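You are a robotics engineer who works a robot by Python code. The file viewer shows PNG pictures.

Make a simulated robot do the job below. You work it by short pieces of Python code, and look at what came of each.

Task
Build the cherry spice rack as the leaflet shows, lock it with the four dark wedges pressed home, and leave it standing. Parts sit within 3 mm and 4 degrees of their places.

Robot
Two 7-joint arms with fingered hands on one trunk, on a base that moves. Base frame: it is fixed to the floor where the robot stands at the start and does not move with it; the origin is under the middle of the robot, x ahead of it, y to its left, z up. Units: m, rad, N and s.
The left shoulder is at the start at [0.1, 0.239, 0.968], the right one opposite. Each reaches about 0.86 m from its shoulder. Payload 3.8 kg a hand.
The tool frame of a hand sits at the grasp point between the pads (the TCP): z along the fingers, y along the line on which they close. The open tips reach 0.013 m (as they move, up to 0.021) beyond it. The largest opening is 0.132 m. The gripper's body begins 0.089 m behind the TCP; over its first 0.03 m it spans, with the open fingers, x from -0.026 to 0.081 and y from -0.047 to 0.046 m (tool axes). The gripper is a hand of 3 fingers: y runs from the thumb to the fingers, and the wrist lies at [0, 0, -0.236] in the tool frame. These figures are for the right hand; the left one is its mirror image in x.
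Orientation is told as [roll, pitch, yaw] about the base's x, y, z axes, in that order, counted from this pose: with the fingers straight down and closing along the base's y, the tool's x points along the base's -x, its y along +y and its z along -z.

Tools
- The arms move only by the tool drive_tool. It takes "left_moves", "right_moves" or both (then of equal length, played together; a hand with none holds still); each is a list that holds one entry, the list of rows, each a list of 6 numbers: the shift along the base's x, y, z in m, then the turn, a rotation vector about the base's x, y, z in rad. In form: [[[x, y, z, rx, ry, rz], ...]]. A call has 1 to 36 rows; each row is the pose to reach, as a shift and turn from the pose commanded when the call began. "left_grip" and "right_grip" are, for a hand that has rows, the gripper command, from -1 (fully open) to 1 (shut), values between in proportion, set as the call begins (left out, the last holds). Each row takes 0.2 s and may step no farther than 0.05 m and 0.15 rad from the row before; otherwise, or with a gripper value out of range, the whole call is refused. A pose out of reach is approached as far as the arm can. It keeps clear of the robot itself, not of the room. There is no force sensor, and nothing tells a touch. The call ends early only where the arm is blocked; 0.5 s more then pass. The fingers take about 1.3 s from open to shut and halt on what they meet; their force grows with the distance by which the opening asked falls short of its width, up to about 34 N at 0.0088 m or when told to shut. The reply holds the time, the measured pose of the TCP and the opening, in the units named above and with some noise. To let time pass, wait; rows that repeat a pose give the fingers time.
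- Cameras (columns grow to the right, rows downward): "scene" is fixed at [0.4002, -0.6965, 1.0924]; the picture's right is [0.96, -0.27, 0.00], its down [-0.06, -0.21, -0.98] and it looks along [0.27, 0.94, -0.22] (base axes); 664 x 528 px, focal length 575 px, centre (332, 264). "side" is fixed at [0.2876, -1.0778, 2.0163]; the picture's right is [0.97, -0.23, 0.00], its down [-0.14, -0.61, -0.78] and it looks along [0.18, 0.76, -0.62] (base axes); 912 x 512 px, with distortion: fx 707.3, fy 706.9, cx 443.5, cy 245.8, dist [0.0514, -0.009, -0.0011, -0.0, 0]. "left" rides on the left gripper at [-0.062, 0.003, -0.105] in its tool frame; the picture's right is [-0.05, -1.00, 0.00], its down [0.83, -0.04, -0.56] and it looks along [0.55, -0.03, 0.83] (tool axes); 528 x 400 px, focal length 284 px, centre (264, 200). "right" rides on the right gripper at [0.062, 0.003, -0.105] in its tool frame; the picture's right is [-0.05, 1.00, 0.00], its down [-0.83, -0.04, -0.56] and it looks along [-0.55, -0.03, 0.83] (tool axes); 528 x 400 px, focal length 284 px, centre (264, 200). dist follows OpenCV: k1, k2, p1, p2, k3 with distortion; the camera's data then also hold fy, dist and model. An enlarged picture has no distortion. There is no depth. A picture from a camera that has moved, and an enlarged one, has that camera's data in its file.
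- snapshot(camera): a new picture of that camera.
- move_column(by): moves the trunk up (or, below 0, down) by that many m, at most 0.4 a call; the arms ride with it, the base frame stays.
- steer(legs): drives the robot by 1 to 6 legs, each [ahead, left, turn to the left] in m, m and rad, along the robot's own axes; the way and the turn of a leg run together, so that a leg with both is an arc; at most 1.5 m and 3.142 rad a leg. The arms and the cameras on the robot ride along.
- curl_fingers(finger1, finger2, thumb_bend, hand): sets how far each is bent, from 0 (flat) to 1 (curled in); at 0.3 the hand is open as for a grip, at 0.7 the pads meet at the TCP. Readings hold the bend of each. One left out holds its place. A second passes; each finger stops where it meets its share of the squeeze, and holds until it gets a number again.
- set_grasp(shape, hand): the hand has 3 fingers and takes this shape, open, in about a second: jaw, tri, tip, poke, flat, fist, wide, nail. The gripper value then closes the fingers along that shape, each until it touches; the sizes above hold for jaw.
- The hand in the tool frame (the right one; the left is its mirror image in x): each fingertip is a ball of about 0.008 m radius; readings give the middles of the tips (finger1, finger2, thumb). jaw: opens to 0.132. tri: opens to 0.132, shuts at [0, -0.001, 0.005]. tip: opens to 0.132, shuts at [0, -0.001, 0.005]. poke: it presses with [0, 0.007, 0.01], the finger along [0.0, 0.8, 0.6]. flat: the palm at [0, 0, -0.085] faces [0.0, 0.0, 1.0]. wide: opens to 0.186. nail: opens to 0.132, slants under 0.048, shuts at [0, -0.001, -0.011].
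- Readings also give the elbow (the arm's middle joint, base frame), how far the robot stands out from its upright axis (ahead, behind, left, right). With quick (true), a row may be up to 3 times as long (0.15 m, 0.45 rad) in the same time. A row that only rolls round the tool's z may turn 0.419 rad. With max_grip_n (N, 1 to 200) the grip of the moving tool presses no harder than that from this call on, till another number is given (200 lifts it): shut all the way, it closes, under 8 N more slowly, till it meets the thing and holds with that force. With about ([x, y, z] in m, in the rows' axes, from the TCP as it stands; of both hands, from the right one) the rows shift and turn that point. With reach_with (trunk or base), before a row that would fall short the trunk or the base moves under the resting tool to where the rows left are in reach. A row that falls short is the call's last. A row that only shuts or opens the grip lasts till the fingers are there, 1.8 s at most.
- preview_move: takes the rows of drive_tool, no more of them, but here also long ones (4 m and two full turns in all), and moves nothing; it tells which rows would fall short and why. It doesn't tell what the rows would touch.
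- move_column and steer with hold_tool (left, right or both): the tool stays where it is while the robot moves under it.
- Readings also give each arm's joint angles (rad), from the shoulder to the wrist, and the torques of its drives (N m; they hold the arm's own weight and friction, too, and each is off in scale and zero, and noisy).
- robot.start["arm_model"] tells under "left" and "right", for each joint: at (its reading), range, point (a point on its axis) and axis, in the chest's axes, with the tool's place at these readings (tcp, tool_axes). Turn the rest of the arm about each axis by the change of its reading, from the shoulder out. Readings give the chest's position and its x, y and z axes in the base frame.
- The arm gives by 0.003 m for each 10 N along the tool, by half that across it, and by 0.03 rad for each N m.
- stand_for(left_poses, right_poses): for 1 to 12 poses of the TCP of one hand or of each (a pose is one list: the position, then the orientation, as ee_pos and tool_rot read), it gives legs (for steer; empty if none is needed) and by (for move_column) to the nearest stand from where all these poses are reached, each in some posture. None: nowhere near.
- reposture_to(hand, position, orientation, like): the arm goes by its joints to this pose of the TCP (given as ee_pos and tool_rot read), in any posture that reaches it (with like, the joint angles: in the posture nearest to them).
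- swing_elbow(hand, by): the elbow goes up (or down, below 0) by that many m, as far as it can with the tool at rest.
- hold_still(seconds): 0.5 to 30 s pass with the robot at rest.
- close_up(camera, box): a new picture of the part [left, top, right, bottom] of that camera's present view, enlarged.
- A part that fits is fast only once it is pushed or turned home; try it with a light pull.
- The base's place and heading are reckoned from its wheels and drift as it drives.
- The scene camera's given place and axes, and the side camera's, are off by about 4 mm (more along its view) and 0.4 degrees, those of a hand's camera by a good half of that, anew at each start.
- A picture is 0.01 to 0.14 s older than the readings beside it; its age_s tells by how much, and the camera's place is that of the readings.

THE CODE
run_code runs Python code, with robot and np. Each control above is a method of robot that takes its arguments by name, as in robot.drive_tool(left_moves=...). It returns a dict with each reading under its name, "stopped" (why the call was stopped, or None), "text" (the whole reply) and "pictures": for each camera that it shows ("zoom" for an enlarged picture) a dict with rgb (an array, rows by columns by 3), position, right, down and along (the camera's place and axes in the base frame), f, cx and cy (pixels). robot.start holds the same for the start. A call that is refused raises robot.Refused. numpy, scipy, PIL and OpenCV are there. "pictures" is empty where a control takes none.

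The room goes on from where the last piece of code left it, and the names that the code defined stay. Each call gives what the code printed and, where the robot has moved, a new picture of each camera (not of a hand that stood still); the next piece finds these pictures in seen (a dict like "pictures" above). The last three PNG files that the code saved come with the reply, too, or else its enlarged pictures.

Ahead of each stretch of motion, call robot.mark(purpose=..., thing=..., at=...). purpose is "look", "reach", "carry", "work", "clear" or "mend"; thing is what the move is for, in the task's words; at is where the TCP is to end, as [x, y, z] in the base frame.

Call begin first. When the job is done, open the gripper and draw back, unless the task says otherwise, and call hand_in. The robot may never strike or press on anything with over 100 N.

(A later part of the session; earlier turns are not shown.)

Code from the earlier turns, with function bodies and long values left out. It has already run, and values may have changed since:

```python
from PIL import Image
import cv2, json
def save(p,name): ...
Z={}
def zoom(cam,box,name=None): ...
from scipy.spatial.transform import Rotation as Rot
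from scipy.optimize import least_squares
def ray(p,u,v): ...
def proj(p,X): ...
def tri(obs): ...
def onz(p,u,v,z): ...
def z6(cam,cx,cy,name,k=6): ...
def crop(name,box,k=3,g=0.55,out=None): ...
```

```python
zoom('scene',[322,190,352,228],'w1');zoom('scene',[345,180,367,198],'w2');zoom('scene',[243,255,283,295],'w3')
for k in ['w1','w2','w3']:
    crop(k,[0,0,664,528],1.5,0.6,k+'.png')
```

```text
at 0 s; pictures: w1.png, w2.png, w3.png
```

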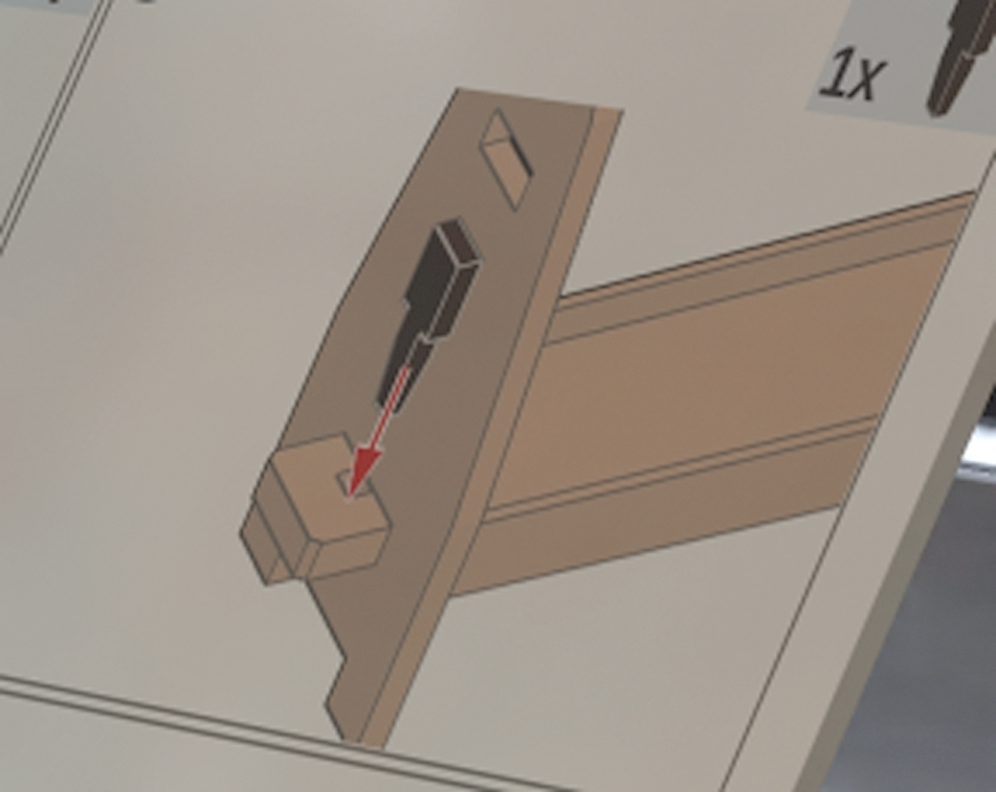

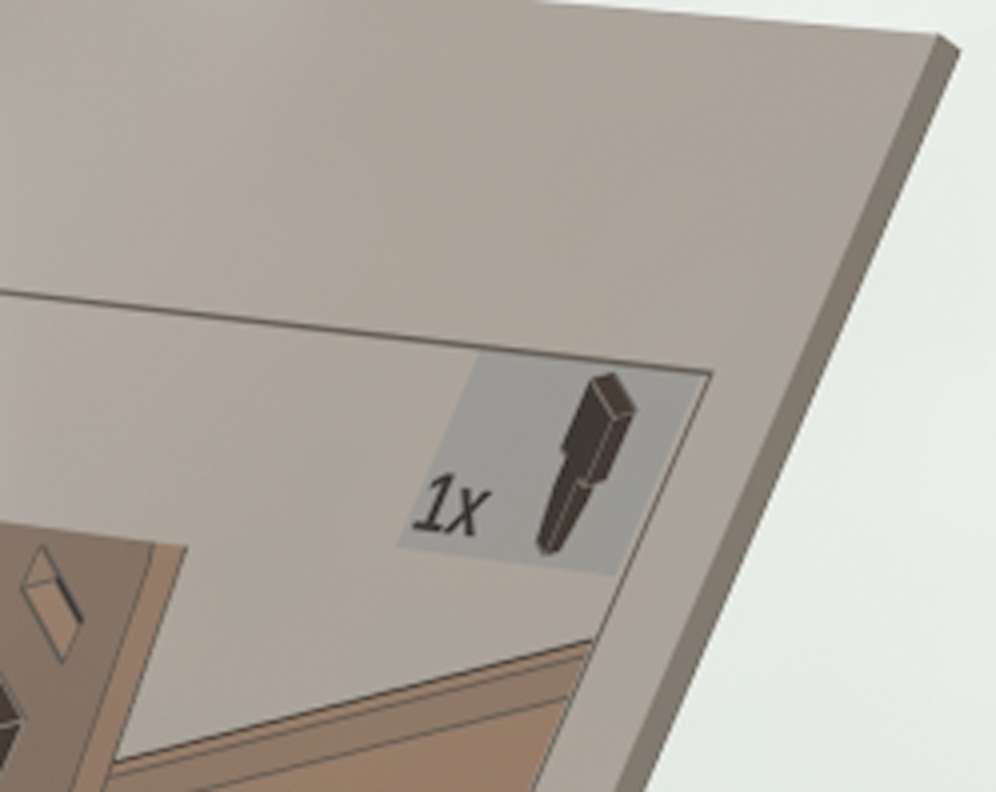

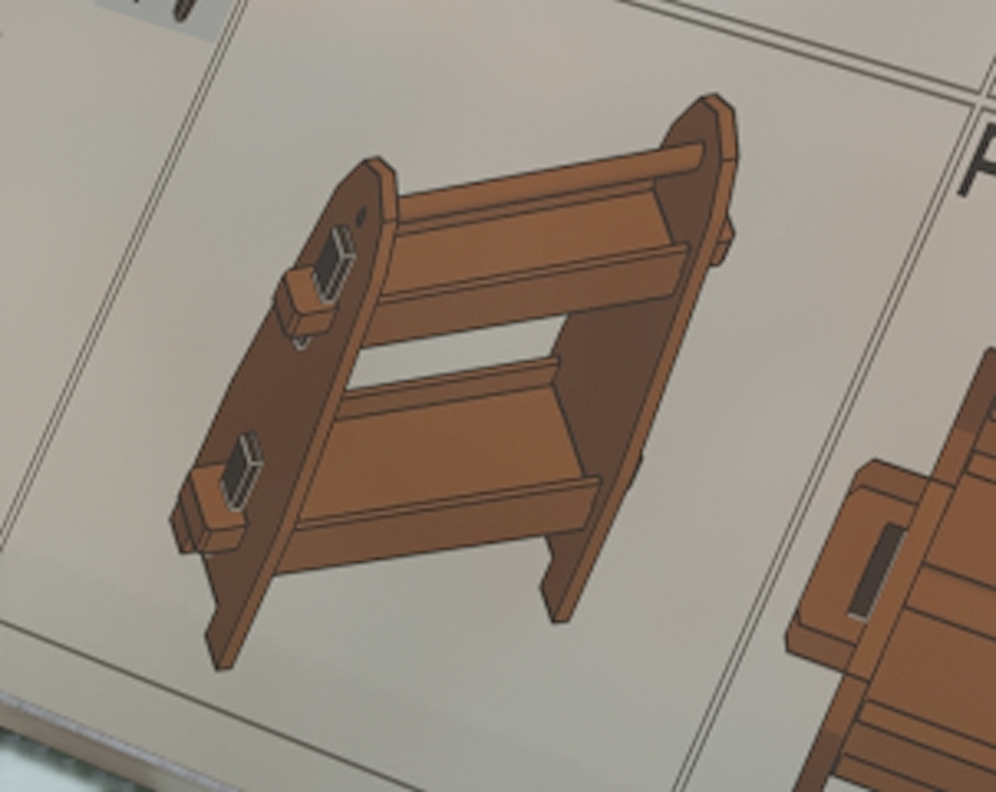

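```python
CAMOF={}
for k in Z:
    p=Z[k]
    for c,q in robot.start['pictures'].items():
        if np.allclose(p['position'],q['position'],atol=3e-3): CAMOF[k]=c
def Rz(a): return Rot.from_rotvec([0,0,a]).as_matrix()
def corr(p,c6):
    # c6: shift (camera axes) and turn (camera axes)
    B=np.stack([p['right'],p['down'],p['along']],1)
    u,_,vt=np.linalg.svd(B);B=u@vt
    B2=B@Rot.from_rotvec(c6[3:]).as_matrix()
    q=dict(p);q['position']=p['position']+B@c6[:3];q['right'],q['down'],q['along']=B2.T
    return q
P0=dict(W=.085,fi=.045,nh=.018,kh=.095,s1h=.056,s1w=.037,s2h=.194,s2w=.026,st=.0073,hh=.247,T=.014,
 L=.15,Wn=.042,Ww=.065,tn=.025,tw=.036,TL=.055,ch=.004,h0=.014,h1=.027,hw=.008,Ts=.014,
 zt=.75,zb=.024, s1x=.6228,s1y=-.1254,s1a=.394,s2x=1.009,s2y=.052,s2a=.41,nx=.72,ny=.06,na=.39,wx=.35,wy=.455,wa=.36)
# local frames: x across (away from the robot), y along (to the left), z up
def sidept(P,n):
    sg=-1 if n.endswith('n') else 1; b=n[:-1]; z=0
    if b.startswith('B'): z=-P['T'];b=b[1:]
    d={'fo':(P['W'],0),'fi':(P['fi'],0),'no':(P['fi'],P['nh']),'kn':(P['W'],P['kh']),
       'al':(P['s1w'],P['s1h']-P['st']),'au':(P['s1w'],P['s1h']+P['st']),
       'bl':(P['s2w'],P['s2h']-P['st']),'bu':(P['s2w'],P['s2h']+P['st']),'ho':(0,P['hh'])}[b]
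    return np.array([sg*d[0],d[1],z])
def shelfpt(P,n,wide):
    e=-1 if n[0]=='R' else 1; sg=-1 if n.endswith('n') else 1; b=n[1:-1]; z=P['Ts']
    if b.startswith('B'): z=0;b=b[1:]
    W=P['Ww'] if wide else P['Wn']; t=P['tw'] if wide else P['tn'];L=P['L']
    d={'sh':(W,L),'ro':(t,L),'e1':(t,L+P['TL']-P['ch']),'e2':(t-P['ch'],L+P['TL']),'hi':(P['hw'],L+P['h0']),'ho':(P['hw'],L+P['h1'])}[b]
    return np.array([sg*d[0],e*d[1],z])
def world(P,part,n):
    if part in('s1','s2'): return Rz(P[part+'a'])@sidept(P,n)+[P[part+'x'],P[part+'y'],P['zt']+P['zb']+P['T']]
    return Rz(P[part+'a'])@shelfpt(P,n,part=='w')+[P[part+'x'],P[part+'y'],P['zt']]
OBS=[]
def add(img,part,**kw):
    for n,uv in kw.items(): OBS.append((img,part,n,uv))
add('a1','s1',fon=(143,459),fin=(314,394),non=(254,357),nof=(600,230),aun=(139,256),aln=(187,284),alf=(464,188),auf=(413,164),knf=(500,72),Bfin=(314,468),Bnof=(598,297))
add('a2','s1',bun=(242,217),bln=(279,239),blf=(467,187),buf=(428,168),hon=(237,138),knn=(288,458),aun=(558,435),aln=(608,464))
add('b1','s1',fon=(421,453),fin=(510,400),non=(480,368),nof=(672,255),fif=(702,286),fof=(784,237),aun=(421,275),aln=(446,301),alf=(601,212),auf=(575,187),bun=(234,44),bln=(257,68),blf=(365,10),knn=(273,290),knf=(633,91),Bfon=(421,479))
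add('b3','s2',fon=(508,476),fin=(577,435),non=(545,410),nof=(696,321),fif=(728,344),fof=(793,304),aun=(477,338),aln=(504,358),alf=(624,288),auf=(597,268),bun=(270,156),bln=(296,176),blf=(381,129),buf=(356,111),hon=(243,81),knn=(353,354))
add('a6','s2',fon=(385,165),fin=(471,133),non=(411,114),nof=(590,49),fif=(650,64),aun=(274,62),aln=(324,77),alf=(470,27),auf=(419,14))
add('s_wedge','s2',hon=(106,86))
add('a3','n',Rhin=(354,318),Rhon=(408,340),Rhof=(464,316),Rhif=(409,293),Rron=(250,313),Rrof=(394,251),RBshn=(175,405),Rshf=(459,224),Re1n=(443,398),Re2n=(482,401),Re2f=(601,346),RBron=(248,377))
add('b2','n',Rhin=(430,412),Rhon=(455,434),Rhof=(492,411),Rhif=(467,389),Rron=(372,407),Rrof=(470,346))
add('a2','n',Lhon=(573,23),Lhin=(602,34),Lhif=(654,20),Lhof=(625,10))
add('d_a','n',Lhon=(299,63),Lhin=(313,71),Lhif=(329,61),Lhof=(315,53))
add('a4','w',Rhin=(365,302),Rhon=(385,314),Rhof=(448,301),Rhif=(428,289),Rron=(261,306),Rrof=(484,261),RBshn=(148,376),Rshf=(586,241),RBshf=(587,286),Re1n=(332,351),Re2n=(356,352),Re2f=(563,304))
add('a5','w',Lhon=(247,246),Lhin=(258,253),Lhif=(313,244),Lhof=(301,238),Lrof=(394,241),Lron=(201,273))
add('r_b','w',Rhon=(416,219),Rhof=(417,253),Rhif=(445,241),Rhin=(444,208),Rron=(476,141),Rrof=(479,275))
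add('lf_a','w',Lhof=(45,141),Lhon=(61,161),Lhin=(73,156),Lhif=(56,135),Lrof=(49,97),Rron=(433,51))
add('d_c','w',Lhon=(302,234),Lhin=(311,241),Lhif=(330,232),Lhof=(321,225))
add('r_a','s1',fon=(70,110),fin=(92,139),non=(106,134),aln=(138,127),auf=(183,172),bln=(264,88),buf=(298,120),hon=(332,85))
add('r_a','n',Lhin=(418,164),Lhof=(432,171))
keys=list(P0);cams=['scene','side','left','right']
SIG={'scene':[.004,.004,.006]+[.007]*3,'side':[.004,.004,.006]+[.007]*3,'left':[.0023]*3+[.0045]*3,'right':[.0023]*3+[.0045]*3}
def unpack(x):
    return dict(zip(keys,x[:len(keys)])),{c:x[len(keys)+6*i:len(keys)+6*i+6] for i,c in enumerate(cams)}
def res(x):
    P,C=unpack(x);r=[];cc={k:corr(Z[k],C[CAMOF[k]]) for k in set(o[0] for o in OBS)}
    for img,part,n,uv in OBS: r+=list(proj(cc[img],world(P,part,n))[0]-uv)
    for c in cams: r+=list(C[c]/SIG[c])
    return np.array(r)
x0=np.r_[[P0[k] for k in keys],np.zeros(24)]
s=least_squares(res,x0,loss='soft_l1',x_scale=0.001)
P,C=unpack(s.x);r=res(s.x)
print({k:round(v,4) for k,v in P.items()});print(C);print(np.sqrt(np.mean(r[:-24]**2)))
for o,e in zip(OBS,r[:-24].reshape(-1,2)):
    if np.abs(e).max()>1.8:print(o,e)
```

```text
{'W': np.float64(0.0848), 'fi': np.float64(0.0451), 'nh': np.float64(0.0177), 'kh': np.float64(0.0898), 's1h': np.float64(0.0572), 's1w': np.float64(0.0364), 's2h': np.float64(0.1925), 's2w': np.float64(0.0262), 'st': np.float64(0.0079), 'hh': np.float64(0.245), 'T': np.float64(0.0149), 'L': np.float64(0.1499), 'Wn': np.float64(0.0492), 'Ww': np.float64(0.0697), 'tn': np.float64(0.0257), 'tw': np.float64(0.0355), 'TL': np.float64(0.0549), 'ch': np.float64(0.005), 'h0': np.float64(0.0152), 'h1': np.float64(0.0288), 'hw': np.float64(0.0097), 'Ts': np.float64(0.0145), 'zt': np.float64(0.7489), 'zb': np.float64(0.0216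), 's1x': np.float64(0.6252), 's1y': np.float64(-0.1284), 's1a': np.float64(0.3875), 's2x': np.float64(1.012), 's2y': np.float64(0.0484), 's2a': np.float64(0.3974), 'nx': np.float64(0.7298), 'ny': np.float64(0.062), 'na': np.float64(0.3961), 'wx': np.float64(0.3554), 'wy': np.float64(0.4623), 'wa': np.float64(0.3945)}
{'scene': array([ 0.0031,  0.0013,  0.0003, -0.0037, -0.0021, -0.006 ]), 'side': array([-0.0006,  0.0014,  0.0004, -0.0009,  0.0041,  0.0052]), 'left': array([ 0.0002,  0.0006, -0.0018,  0.0002,  0.0006, -0.0039]), 'right': array([ 0.0006, -0.0013,  0.0001,  0.0058,  0.0006,  0.0045])}
1.1050546786173725
('b1', 's1', 'knn', (273, 290)) [2.3921 1.8341]
('b3', 's2', 'knn', (353, 354)) [-1.7847 -1.9817]
('a3', 'n', 'Rrof', (394, 251)) [ 1.9341 -0.0134]
('a3', 'n', 'Re1n', (443, 398)) [4.0929 0.7839]
('a3', 'n', 'RBron', (248, 377)) [-2.0395 -1.8662]
('d_a', 'n', 'Lhin', (313, 71)) [-3.8499  1.2147]
('d_a', 'n', 'Lhof', (315, 53)) [ 3.4648 -0.9919]
('a4', 'w', 'RBshn', (148, 376)) [2.0014 1.0487]
('a4', 'w', 'RBshf', (587, 286)) [ 0.7507 -1.8219]
('a4', 'w', 'Re2f', (563, 304)) [-10.617   5.814]
at 0 s; pictures: none, as the robot has not moved
```

```python
from scipy.ndimage import map_coordinates, gaussian_filter
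_G={}
def gimg(p,s=0.8):
    key=(id(p['rgb']),s)
    if key not in _G:
        im=p['rgb'].astype(np.float32)
        _G[key]=(np.stack([gaussian_filter(im[...,c],s) for c in range(3)]),p['rgb'])
    return _G[key][0]
def find_edges(p,A,B,rad=4,step=6,thr=4.0,trim=0.12,nmax=25):
    a,b=proj(p,np.array([A,B]));Lp=np.linalg.norm(b-a)
    if Lp<6: return []
    t=(b-a)/Lp;n=np.array([-t[1],t[0]]);G=gimg(p);H,W=G.shape[1:]
    N=int(min(max(2,Lp/step),nmax*4));out=[]
    ss=np.arange(-rad-1,rad+1.01,0.25)
    for f in np.linspace(trim,1-trim,N):
        c=a+(b-a)*f
        if not(rad+3<c[0]<W-rad-3 and rad+3<c[1]<H-rad-3):continue
        prof=0
        for dt in(-1.5,0,1.5):
            q=c+t*dt+ss[:,None]*n-0.5
            prof=prof+np.stack([map_coordinates(G[k],[q[:,1],q[:,0]],order=1) for k in range(3)],1)/3
        g=np.linalg.norm(prof[4:]-prof[:-4],axis=1)/np.sqrt(3);s2=ss[2:-2]
        g=gaussian_filter(g,1.5)
        i=np.argmax(g*np.exp(-0.5*(s2/(rad*1.2))**2))
        while 0<i<len(g)-1 and (g[i+1]>g[i] or g[i-1]>g[i]): i+= 1 if g[i+1]>g[i] else -1
        if i==0 or i==len(g)-1 or g[i]<thr: continue
        d=0.5*(g[i-1]-g[i+1])/(g[i-1]-2*g[i]+g[i+1]-1e-9)
        out.append(c+n*(s2[i]+d*0.25))
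    if len(out)>nmax: out=[out[int(j)] for j in np.linspace(0,len(out)-1,nmax)]
    return out
def linedist(p,A,B,pts):
    a,b=proj(p,np.array([A,B]));t=(b-a)/np.linalg.norm(b-a)
    return (pts-a)@np.array([-t[1],t[0]])
SE=[('fon','fin'),('fin','non'),('non','nof'),('nof','fif'),('fif','fof'),('fof','knf'),('fon','knn'),('aun','auf'),('aln','alf'),('aun','aln'),('auf','alf'),('bun','buf'),('bln','blf'),('bun','bln'),('buf','blf'),('Bfon','Bfin'),('Bnon','Bnof'),('Bfon','Bknn'),('Bfif','Bfof')]
def shelfE(e):
    E=[('hin','hif'),('hon','hof'),('hin','hon'),('hif','hof'),('ron','e1n'),('rof','e1f'),('e2n','e2f')]
    if e=='R':E+=[('Bron','Be1n'),('Be2n','Be2f')]
    return [(e+a,e+b) for a,b in E]
z6('side',487,310,'b4');z6('side',445,345,'b5');z6('scene',470,315,'a7');z6('scene',345,335,'a8');z6('side',320,235,'b6');z6('scene',420,385,'a9')
for k in ['b4','b5','b6']:CAMOF[k]='side'
for k in ['a7','a8','a9']:CAMOF[k]='scene'
JOBS=[(i,'s1',SE) for i in['a1','a2','b1','b5','a9','r_a']]+[(i,'s2',SE) for i in['b3','a6','a7']]+[('a3','n',shelfE('R')),('b2','n',shelfE('R')),('b4','n',shelfE('L')),('a8','n',shelfE('L')),('a4','w',shelfE('R')),('r_b','w',shelfE('R')[:7]),('a5','w',shelfE('L')),('b6','w',shelfE('L')),('lf_a','w',shelfE('L')[:4]+[('Lrof','Le1f'),('Rron','Re1n')])]
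x=s.x.copy()
for it,rad in enumerate([4,3,2]):
    P,C=unpack(x);ED=[]
    for img,part,E in JOBS:
        pc=corr(Z[img],C[CAMOF[img]])
        for a,b in E:
            pts=find_edges(pc,world(P,part,a),world(P,part,b),rad=rad,nmax=8)
            if len(pts)>=2:ED.append((img,part,a,b,np.array(pts)))
    def res2(x):
        P,C=unpack(x);cc={k:corr(Z[k],C[CAMOF[k]]) for k in set(e[0] for e in ED)};r=[]
        for img,part,a,b,pts in ED: r+=list(linedist(cc[img],world(P,part,a),world(P,part,b),pts)/0.6)
        return np.r_[r,res(x)[:-24]/2.0,res(x)[-24:]] if False else np.r_[r,(lambda q:np.r_[q[:-24]/2,q[-24:]])(res(x))]
    s2=least_squares(res2,x,loss='cauchy',x_scale=0.001,max_nfev=15);x=s2.x
P,C=unpack(x)
print({k:round(float(v),5) for k,v in P.items()});print(C);print(np.median(np.abs(res2(x))))
def overlay(p,segs,out=None,k=1,g=0.8,col=(0,255,0),box=None):
    im=((p['rgb']/255.)**g*255).astype(np.uint8)
    o=np.zeros(2)
    if box is not None: im=im[box[1]:box[3],box[0]:box[2]];o=np.array(box[:2])
    im=np.ascontiguousarray(cv2.resize(im,None,fx=k,fy=k,interpolation=cv2.INTER_CUBIC))
    for sg in segs:
        A,B=sg[:2]
        if min((A-p['position'])@p['along'],(B-p['position'])@p['along'])<0.01:continue
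        a,b=(proj(p,np.array([A,B]))-o)*k-0.5
        if np.abs([a,b]).max()>2e4: continue
        cv2.line(im,tuple(int(v) for v in a*16),tuple(int(v) for v in b*16),sg[2] if len(sg)>2 else col,1,cv2.LINE_AA,4)
    if out:Image.fromarray(im).save(out)
    return im
for img,part,E,o in [('a1','s1',SE,'o1.png'),('a3','n',shelfE('R'),'o2.png'),('a4','w',shelfE('R'),'o3.png')]:
    overlay(corr(Z[img],C['scene']),[(world(P,part,a),world(P,part,b)) for a,b in E],o,k=1.7,g=0.6)
```

```text
{'W': 0.08501, 'fi': 0.04532, 'nh': 0.018, 'kh': 0.09002, 's1h': 0.05733, 's1w': 0.03661, 's2h': 0.19266, 's2w': 0.0263, 'st': 0.00798, 'hh': 0.24528, 'T': 0.015, 'L': 0.1498, 'Wn': 0.04936, 'Ww': 0.06969, 'tn': 0.02555, 'tw': 0.03563, 'TL': 0.05497, 'ch': 0.005, 'h0': 0.01524, 'h1': 0.02867, 'hw': 0.00975, 'Ts': 0.01516, 'zt': 0.74866, 'zb': 0.02227, 's1x': 0.62645, 's1y': -0.12773, 's1a': 0.39088, 's2x': 1.01358, 's2y': 0.05053, 's2a': 0.39937, 'nx': 0.73065, 'ny': 0.0631, 'na': 0.39996, 'wx': 0.35507, 'wy': 0.4622, 'wa': 0.39729}
{'scene': array([ 0.0051,  0.0002,  0.    , -0.0038, -0.004 , -0.007 ]), 'side': array([-0.0005,  0.0004, -0.0007, -0.0008,  0.0039,  0.0024]), 'left': array([ 0.0009,  0.0001, -0.001 , -0.    ,  0.0007, -0.0089]), 'right': array([ 0.0013, -0.0016,  0.    ,  0.0053,  0.0002,  0.0041])}
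0.22470230588265466
at 0 s; pictures: o1.png, o2.png, o3.png
```

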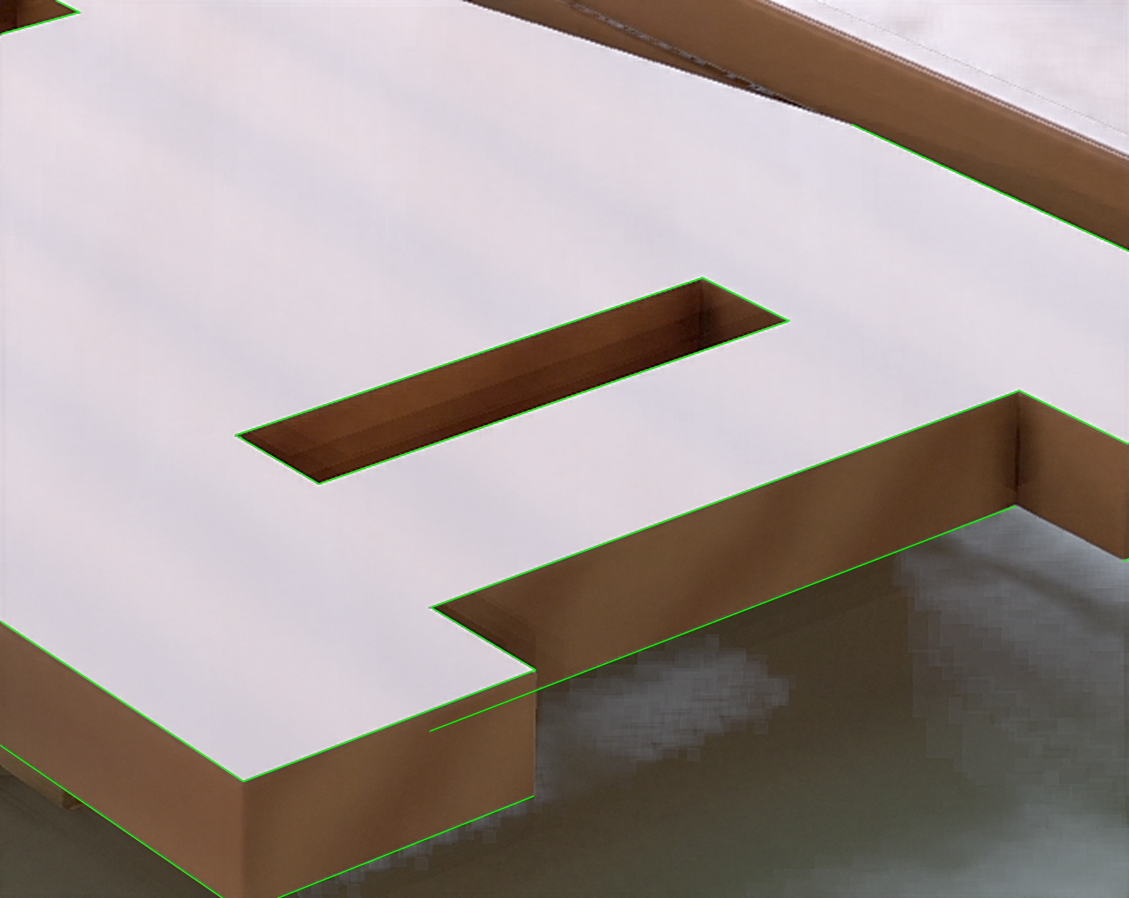

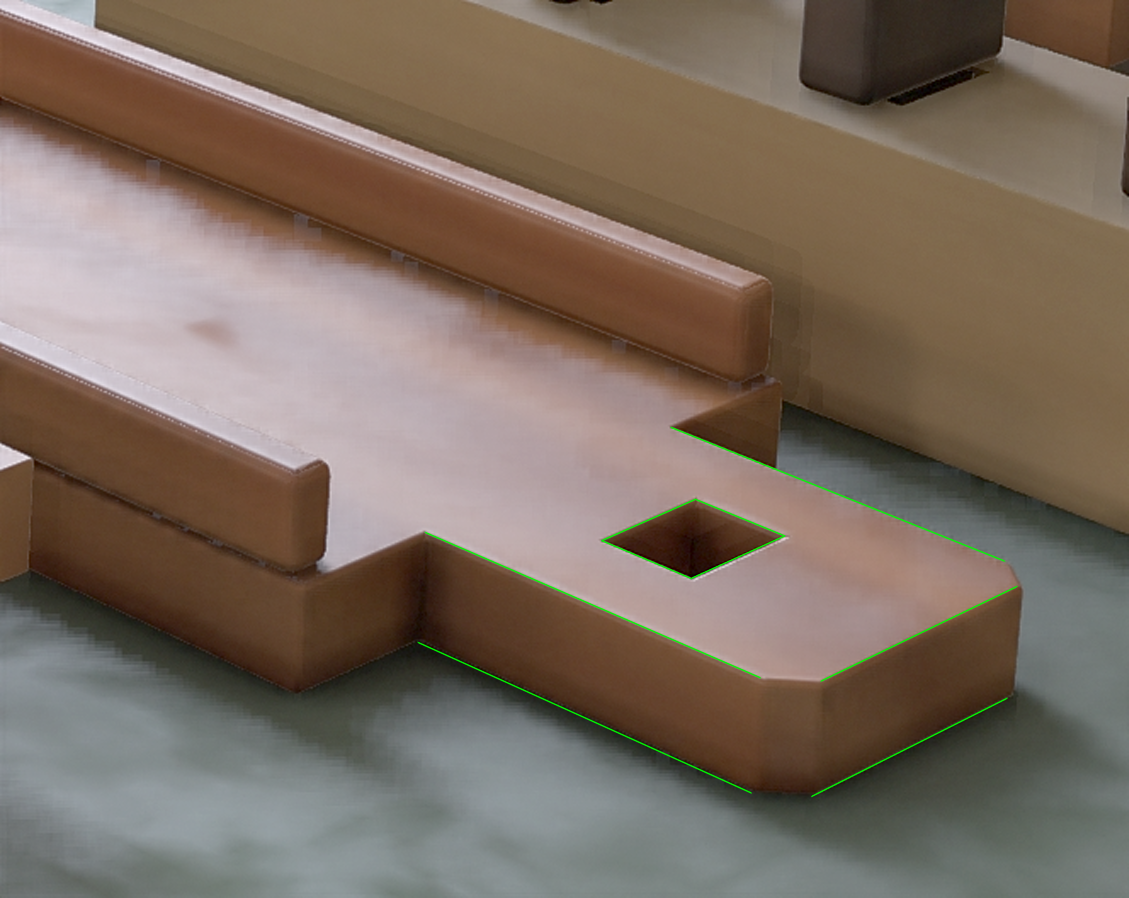

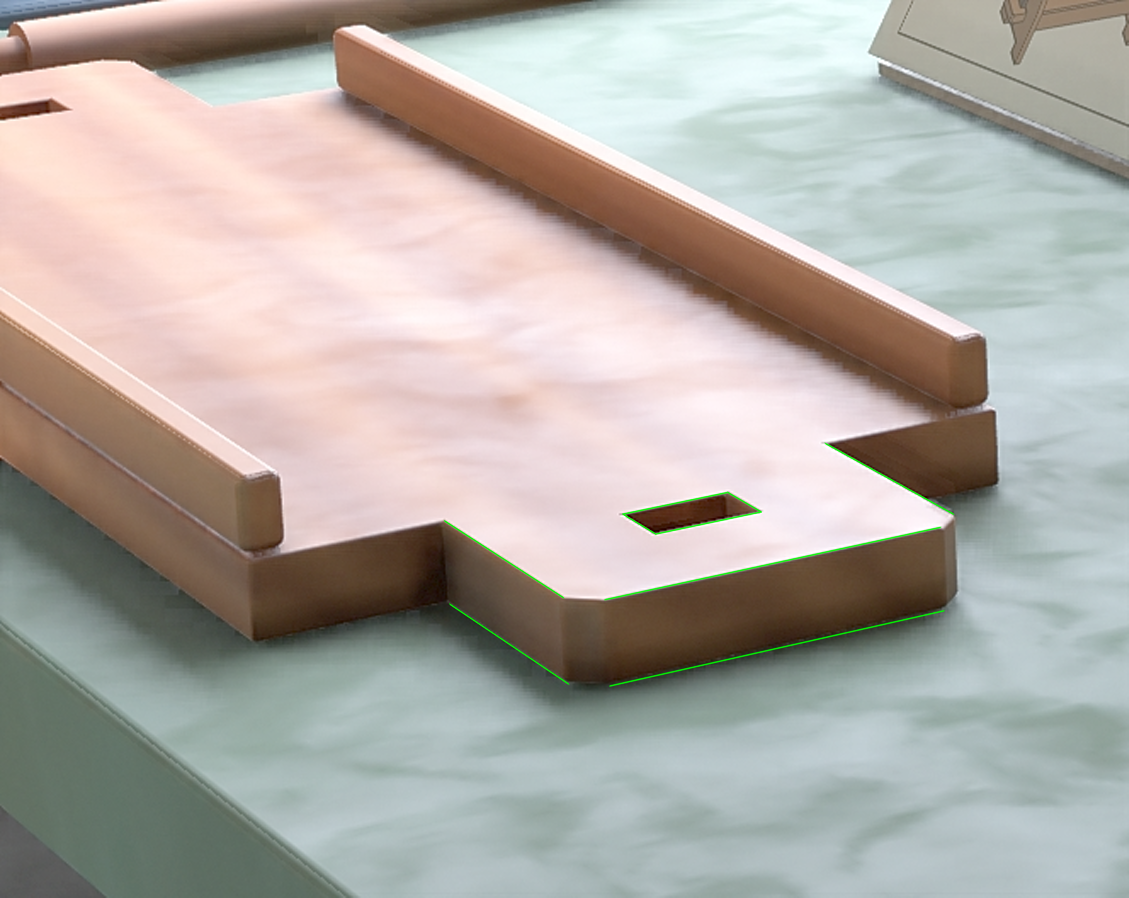

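```python
def ZC(k): return corr(Z[k],C[CAMOF[k]])
TH=0.397
Uh=np.array([np.cos(TH),np.sin(TH),0]);Vh=np.array([-np.sin(TH),np.cos(TH),0]);Zh=np.array([0,0,1.])
RT=np.stack([Uh,Vh,Zh],1)
def T(X): return np.asarray(X)@RT
def B(X): return RT@np.asarray(X,float)
zt=P['zt'];ztop=zt+P['zb']+P['T']
def loc(part,X): return Rz(P[part+'a']).T@(X-[P[part+'x'],P[part+'y'],0])
print('origins',[T([P[k+'x'],P[k+'y'],0]) for k in['s1','s2','n','w']])
print('top polygon');[print(loc('s1',onz(ZC('a2'),u,v,ztop))) for u,v in[(56,203),(74,151),(175,108),(322,89),(445,101),(215,138),(259,138)]]
print('blocks s1');[print(T(onz(ZC('a2'),u,v,zt))) for u,v in[(79,395),(123,423),(182,406)]];print(T(onz(ZC('a1'),42,476,zt)))
print('blocks s2');[print(T(onz(ZC('b3'),u,v,zt))) for u,v in[(184,242),(214,266),(238,253)]]
print('wedge block');[print(T(X),e) for X,e in[tri([(ZC('a6'),*a),(ZC('b2'),*b)]) for a,b in[((490,348),(675,334)),((610,295),(766,279)),((474,524),(662,407)),((592,468),(751,352))]]]
print(T(onz(ZC('b2'),320,38,0.79)))
und=lambda u,v: None
def undist(cam,uv):
    p=robot.start['pictures'][cam]
    if 'dist' not in p:return uv
    K=np.array([[p['f'],0,p['cx']],[0,p['fy'],p['cy']],[0,0,1]])
    n=cv2.undistortPoints(np.array([[uv]],float),K,p['dist'])[0,0]
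    return (p['cx']+p['f']*n[0],p['cy']+p['f']*n[1])
S0=corr(robot.start['pictures']['side'],C['side']);SC0=corr(robot.start['pictures']['scene'],C['scene'])
print('table');[print(T(onz(S0,*undist('side',uv),zt))) for uv in[(258,222),(504,501),(709,357)]]
print('leaflet');[print(T(X),e) for X,e in[tri([(SC0,*a),(S0,*undist('side',b))]) for a,b in[((311,321),(454,287)),((375,174),(502,186)),((256,164),(408,124)),((388,304),(509,259))]]];print(T(onz(SC0,206,279,zt)))
z6('side',345,200,'b7');z6('scene',185,268,'a10');CAMOF['b7']='side';CAMOF['a10']='scene'
crop('b7',[0,0,912,514],1.3,0.7,'o1.png');crop('a10',[0,150,664,400],2,0.7,'o2.png')
im=overlay(ZC('b3'),[(world(P,'s2',a),world(P,'s2',b)) for a,b in [('Baun','Bauf'),('Bauf','Balf'),('auf','Bauf'),('aun','auf')]],'o3.png',k=5,g=0.45,box=[450,250,650,380])
```

```text
origins [array([ 0.5283, -0.36  ,  0.    ]), array([ 0.9543, -0.3453,  0.    ]), array([ 0.6982, -0.2243,  0.    ]), array([0.5062, 0.289 , 0.    ])]
top polygon
[-0.0561  0.2347  0.7859]
[-0.0361  0.2616  0.7859]
[-0.0011  0.2725  0.7859]
[0.0361 0.2618 0.7859]
[0.0561 0.2357 0.7859]
[-0.0041  0.2485  0.7859]
[0.0045 0.2419 0.7859]
blocks s1
[ 0.465  -0.1488  0.7487]
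[ 0.4656 -0.1676  0.7487]
[ 0.4807 -0.1682  0.7487]
[ 0.4651 -0.2987  0.7487]
blocks s2
[ 0.8898 -0.1353  0.7487]
[ 0.8898 -0.1547  0.7487]
[ 0.9042 -0.1547  0.7487]
wedge block
[ 0.7726 -0.4316  0.7909] [0.1, 0.1]
[ 0.8207 -0.4327  0.7914] [0.0, 0.0]
[ 0.7731 -0.4318  0.749 ] [0.0, 0.0]
[ 0.8217 -0.4323  0.7486] [0.1, 0.1]
[ 0.7719 -0.2323  0.79  ]
table
[0.4051 0.5957 0.7487]
[ 0.4059 -0.5448  0.7487]
[ 1.046  -0.5402  0.7487]
leaflet
[0.7018 0.0147 0.7519] [0.0, 0.0]
[0.8536 0.0166 1.0143] [1.1, 1.1]
[0.8384 0.4241 1.0148] [0.5, 0.5]
[0.9025 0.0218 0.746 ] [1.6, 1.6]
[0.6935 0.4254 0.7487]
at 0 s; pictures: o1.png, o2.png, o3.png
```

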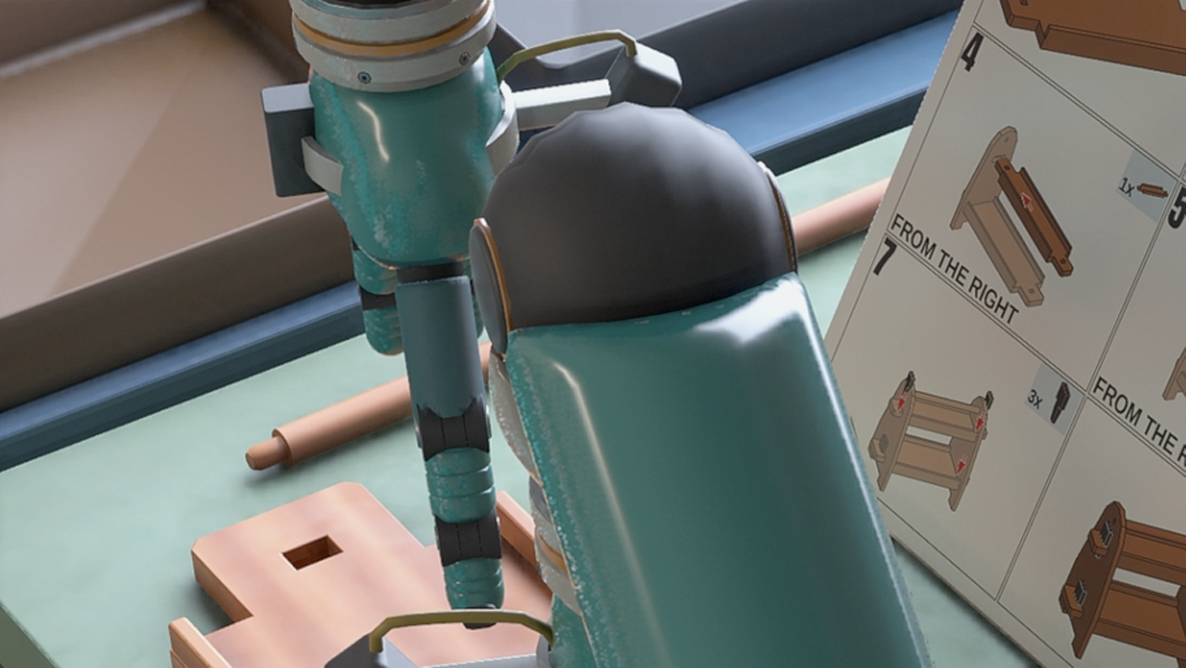

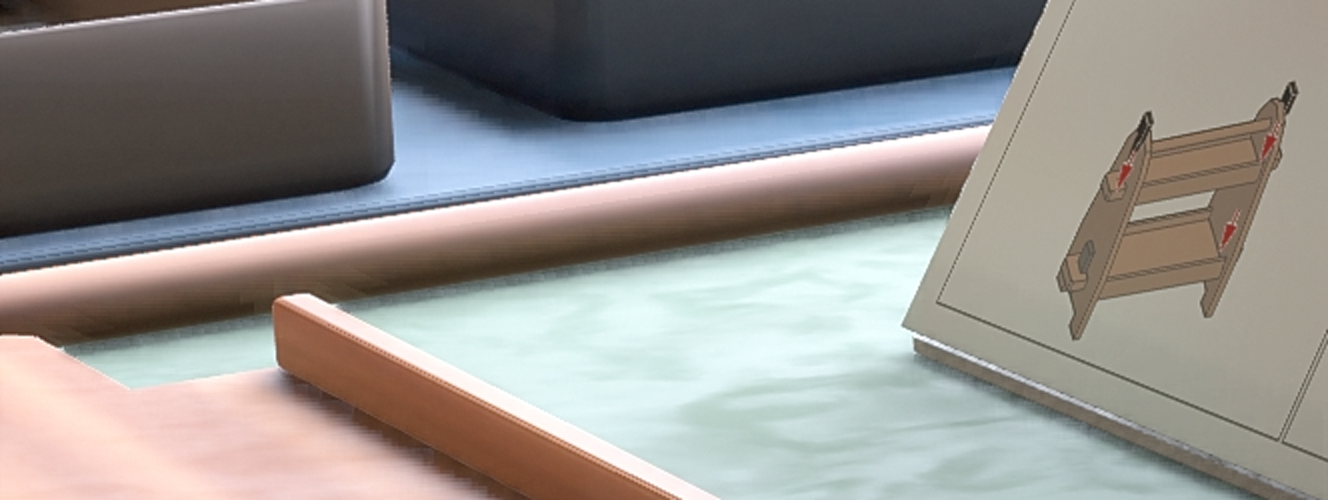

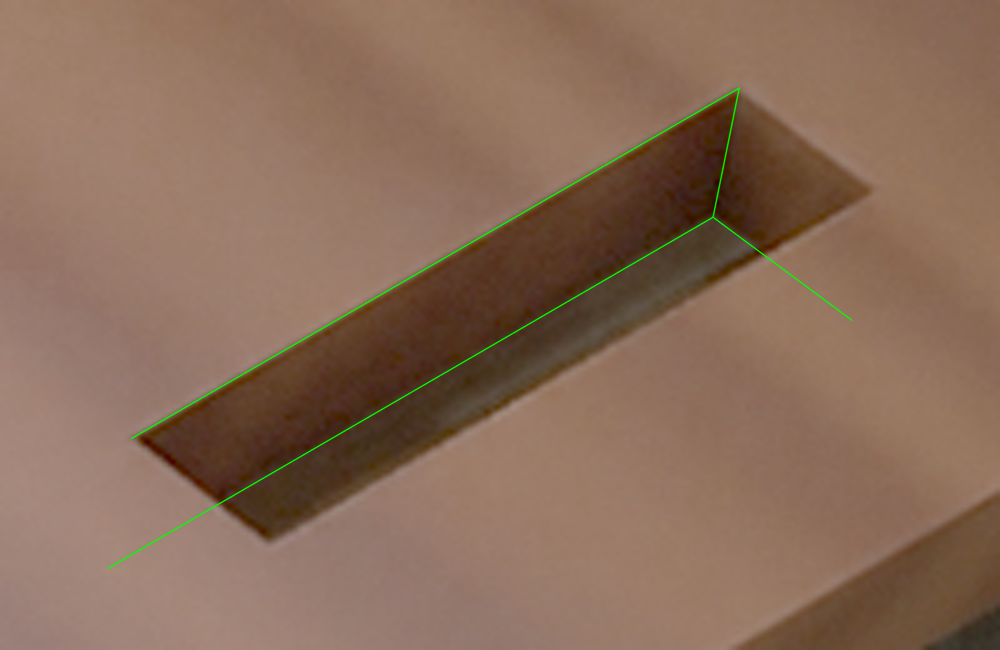

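```python
zoom('side',[30,170,430,512],'rb1');zoom('left',[270,90,528,400],'rb2');zoom('side',[640,300,760,480],'rb3')
crop('rb1',[0,0,912,514],1.2,0.6,'o1.png');crop('rb2',[0,0,528,400],2,0.6,'o2.png');crop('rb3',[0,0,912,514],1.2,0.5,'o3.png')
def rayplaneU(p,u,v,U):
    o,d=ray(p,u,v);return T(o+d*(U-o@Uh)/(d@Uh))
# window-side wall corner: vertical line seen in both cameras
def vline(obs):
    A=[];b=[]
    for p,uv in obs:
        o,d=ray(p,*uv);n=np.cross(d,Zh);n/=np.linalg.norm(n);A.append(n[:2]);b.append(n@o)
    return T(np.r_[np.linalg.lstsq(np.array(A),np.array(b),rcond=None)[0],0])
print(vline([(SC0,(400,5)),(SC0,(394,230)),(S0,undist('side',(534,5))),(S0,undist('side',(524,180)))]))
```

```text
[1.0801 0.1876 0.    ]
at 0 s; pictures: o1.png, o2.png, o3.png
```

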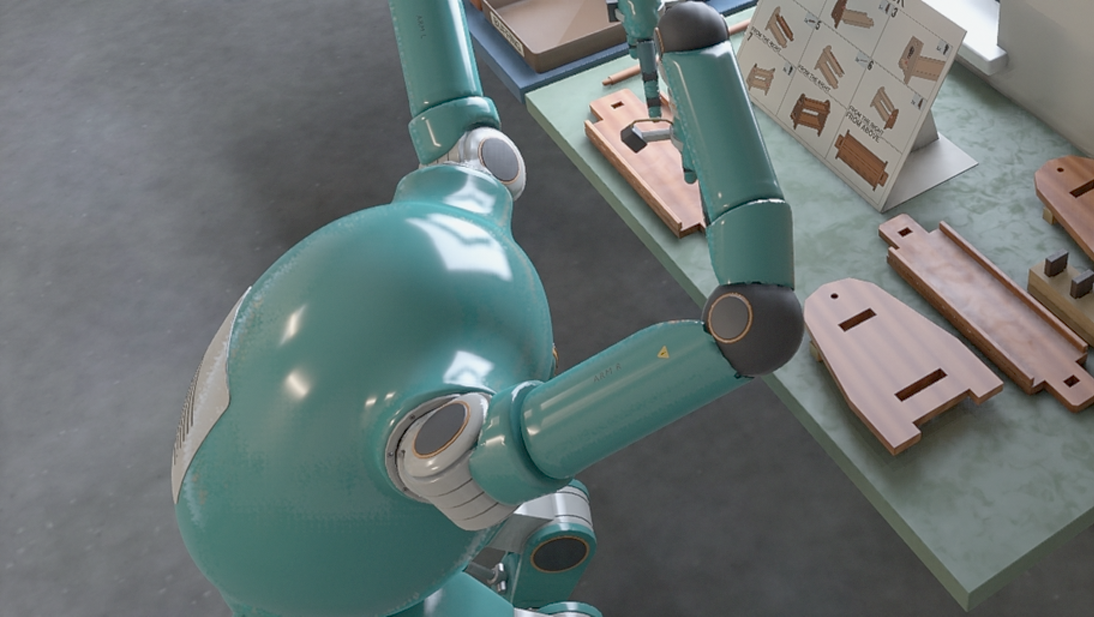

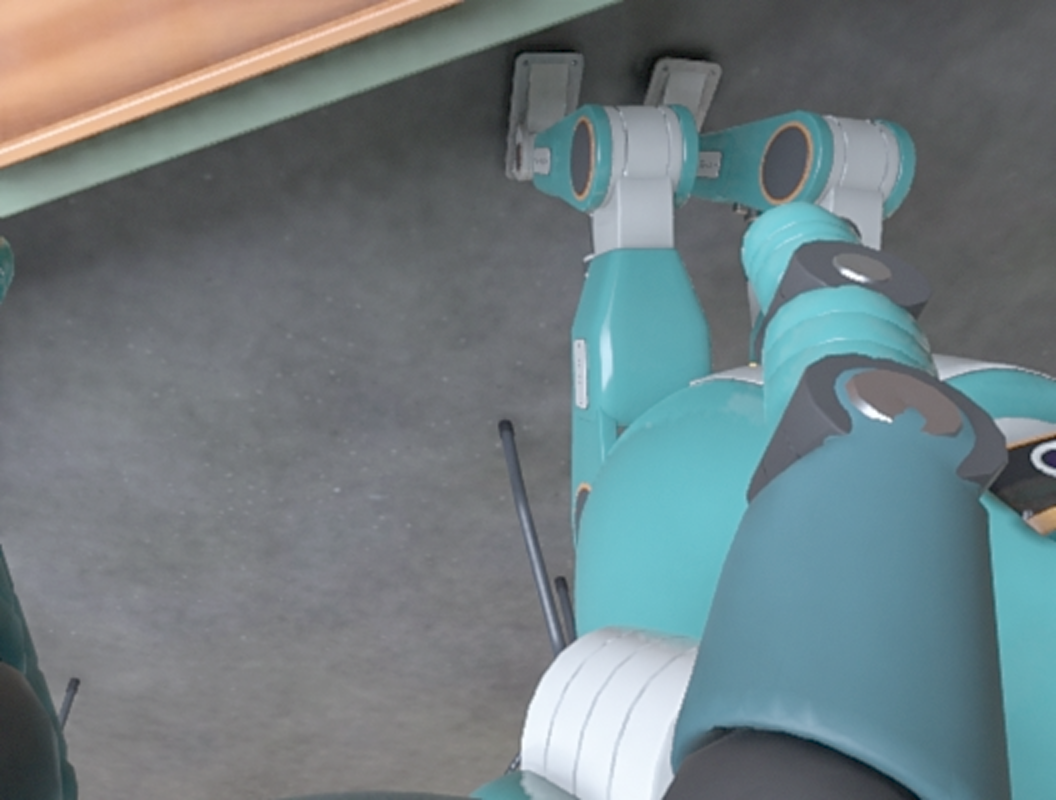

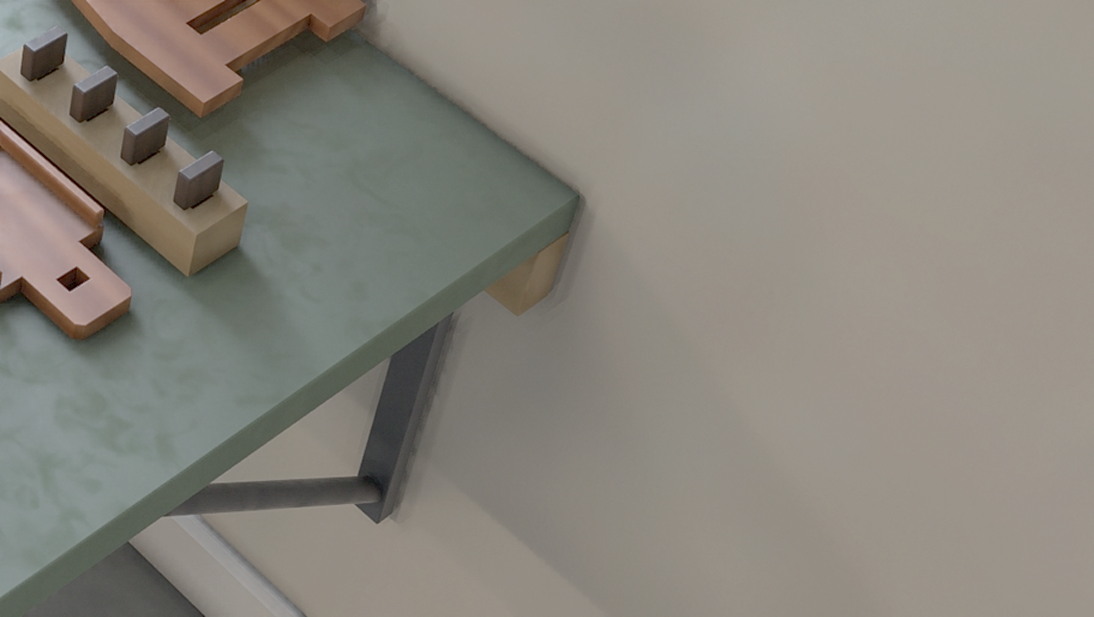

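```python
AM=robot.start['arm_model'];R0=np.diag([-1.,1,-1])
def R_of(rpy): return Rot.from_euler('xyz',rpy).as_matrix()@R0
def rpy_of(R): return Rot.from_matrix(R@R0).as_euler('xyz')
def fk_chest(h,q):
    m=AM[h];R=np.eye(3);t=np.zeros(3);pts=[];axs=[]
    for i in range(7):
        a=np.array(m['axis'][i]);a=a/np.linalg.norm(a);p=np.array(m['point'][i])
        pts.append(R@p+t);axs.append(R@a)
        Ri=Rot.from_rotvec(a*(q[i]-m['at'][i])).as_matrix()
        t=R@(p-Ri@p)+t;R=R@Ri
    return R@np.array(m['tcp'])+t,R@np.array(m['tool_axes']).T,np.array(pts),np.array(axs)
def chest_of(r): return np.array(r['chest position']),np.array(r['chest axes']).T
def fk(h,q,ch):
    p,R,pts,ax=fk_chest(h,q);return ch[1]@p+ch[0],ch[1]@R,pts@ch[1].T+ch[0],ax@ch[1].T
CH0=chest_of(robot.start)
for h in['left','right']:
    p,R,pts,_=fk(h,robot.start[h+'_joint angles'],CH0);print(p,rpy_of(R),pts[3],robot.start[h+'_ee_pos'])
def chest_at(Ub,Vb,yaw=0):
    R=Rz(TH+yaw);return R@CH0[0]+B([Ub,Vb,0]),R@CH0[1]
def ik(h,p,R,ch,q0,n=60,null=0.0,qn=None):
    rg=np.array(AM[h]['range']);q=np.array(q0,float)
    for i in range(n):
        pp,RR,pts,ax=fk(h,q,ch)
        e=np.r_[p-pp,0.25*Rot.from_matrix(R@RR.T).as_rotvec()]
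        if np.linalg.norm(e)<2e-4 and (null==0 or i>12):break
        J=np.r_[np.cross(ax,pp-pts).T,0.25*ax.T];w=np.ones(7)
        for _ in range(2):
            Jw=J*w;Ji=Jw.T@np.linalg.inv(Jw@Jw.T+1e-4*np.eye(6));dq=Ji@e
            if null and i<12:
                g=-((q-rg.mean(1))/(rg[:,1]-rg[:,0])*2)**5
                dq+=null*w*((np.eye(7)-Ji@Jw)@g)
            bad=((q+dq<rg[:,0])&(dq<0))|((q+dq>rg[:,1])&(dq>0))
            bad&=(np.minimum(q-rg[:,0],rg[:,1]-q)<1e-3)
            if not bad.any():break
            w[bad]=0
        dq*=min(1,0.3/np.abs(dq).max());q=np.clip(q+dq,rg[:,0],rg[:,1])
    return q,np.linalg.norm(e)
def RU(a): return Rot.from_rotvec(Uh*a).as_matrix()
def RV(a): return Rot.from_rotvec(Vh*a).as_matrix()
D=np.pi/180
Rd=np.stack([-Vh,-Uh,-Zh],1)   # fingers down, fingers near, thumb far
def sols(h,p,R,ch,N=25):
    rg=np.array(AM[h]['range']);rs=np.random.RandomState(0);out=[]
    for i in range(N):
        q,e=ik(h,p,R,ch,rg[:,0]+rs.rand(7)*(rg[:,1]-rg[:,0]),null=0.3)
        if e<1e-3: out.append((np.minimum(q-rg[:,0],rg[:,1]-q).min(),q,T(fk(h,q,ch)[2][3])))
    out.sort(key=lambda a:-a[0]);return out
def show(name,h,pt,R,ch,k=2):
    o=sols(h,B(pt),R,ch);print(name,len(o));sh=[]
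    for m,q,e in o:
        if all(np.abs(q-s).max()>0.8 for s in sh) and len(sh)<k: sh.append(q);print('    %.2f'%m,q.round(2),e.round(2))
ch=chest_at(0.15,-0.02)
show('L shelf pick','left',[.506,.289,.765],RU(-20*D)@Rd,ch)
show('L shelf in','left',[.54,.135,.815],RU(-20*D)@Rd,ch)
show('R side pick','right',[.528,-.248,.775],RU(-12*D)@Rd,ch)
show('R side stand','right',[.54,-.02,.86],RU(78*D)@Rd,ch)
show('R wedge pick','right',[.797,-.407,.815],RU(30*D)@Rd,ch)
show('R wedge in','right',[.54,-.045,.835],RU(30*D)@Rd,ch)
show('R upper pick','right',[.698,-.224,.765],Rd,ch)
show('R upper in','right',[.54,.19,.92],Rd,ch)
show('L side2','left',[.54,.3,.86],RU(-78*D)@Rd,ch)
r=robot.preview_move(right_moves=[[[0.1,-0.05,-0.1,0,0,1.0]]]);print(r)
```

```text
[0.338  0.3723 0.983 ] [-0.     -0.0013 -0.0005] [0.0629 0.4826 1.1783] [0.338, 0.372, 0.9834]
[ 0.372  -0.0075  1.0615] [-0.     -0.0001 -0.0026] [ 0.3807 -0.2707  1.1561] [0.3723, -0.0074, 1.061]
L shelf pick 17
    0.27 [-0.64  1.75  1.14  2.24 -1.17  1.16  0.61] [0.26 0.54 1.04]
    0.27 [-0.45  1.73  0.98  2.25  1.96 -1.2  -2.51] [0.26 0.54 1.03]
L shelf in 15
    0.29 [-0.68  2.21  1.42  2.23 -1.14  1.08  1.1 ] [0.39 0.47 1.08]
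    0.27 [-0.19  2.28  0.88  2.24  2.16 -0.92 -2.15] [0.38 0.46 1.13]
R side pick 9
    0.18 [-0.83  2.39  1.52  2.26 -1.44  1.55  1.37] [ 0.44 -0.48  1.07]
    0.12 [-0.38  2.45  1.03  2.27  1.83 -1.32 -1.81] [ 0.43 -0.45  1.13]
R side stand 16
    0.19 [ 0.9   0.78 -0.16  2.32  1.7  -1.02 -2.1 ] [ 0.39 -0.44  0.74]
    0.19 [ 0.91  0.15  0.18  2.32 -1.68  1.69  1.05] [ 0.37 -0.27  0.67]
R wedge pick 10
    0.45 [ 2.22  1.23 -1.97  0.65 -0.51  1.55 -0.22] [ 0.51 -0.45  1.04]
    0.28 [ 1.9   1.21 -1.05  0.65 -1.14  1.73 -0.06] [ 0.51 -0.46  0.99]
R wedge in 12
    0.22 [ 1.48  0.77 -0.39  2.29  1.54 -1.78 -1.54] [ 0.52 -0.39  0.84]
    0.19 [ 2.52  1.3  -1.73  2.32 -1.22  0.78  1.43] [ 0.48 -0.45  1.11]
R upper pick 13
    0.58 [ 2.38  1.23 -1.83  1.75 -1.29  1.27  0.93] [ 0.5  -0.44  1.08]
    0.38 [ 1.89  1.2  -1.13  1.75  1.6  -1.62 -2.15] [ 0.51 -0.46  0.98]
R upper in 5
    0.19 [ 2.78  0.21 -1.54  1.17 -0.95  1.52  1.5 ] [ 0.49 -0.11  1.15]
    0.12 [ 2.45  0.1  -1.01  1.16  1.66 -1.89 -1.51] [ 0.53 -0.09  1.06]
L side2 17
    0.64 [-0.45  1.73  0.66  1.72 -0.01  1.36 -0.37] [0.26 0.54 1.02]
    0.51 [ 1.05  2.06 -1.08  1.8   0.22  1.39 -0.63] [0.3  0.52 1.08]
{'stopped': None, 'text': 'every row is in reach\nright fingertips at the last pose, as now bent (base frame): [[0.403, -0.028, 0.956], [0.416, -0.008, 0.956], [0.535, -0.098, 0.957]]', 'every row is in reach': '', 'right fingertips at the last pose, as now bent (base frame)': [[0.403, -0.028, 0.956], [0.416, -0.008, 0.956], [0.535, -0.098, 0.957]], 'pictures': {}}
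at 0 s; pictures: scene, side
```

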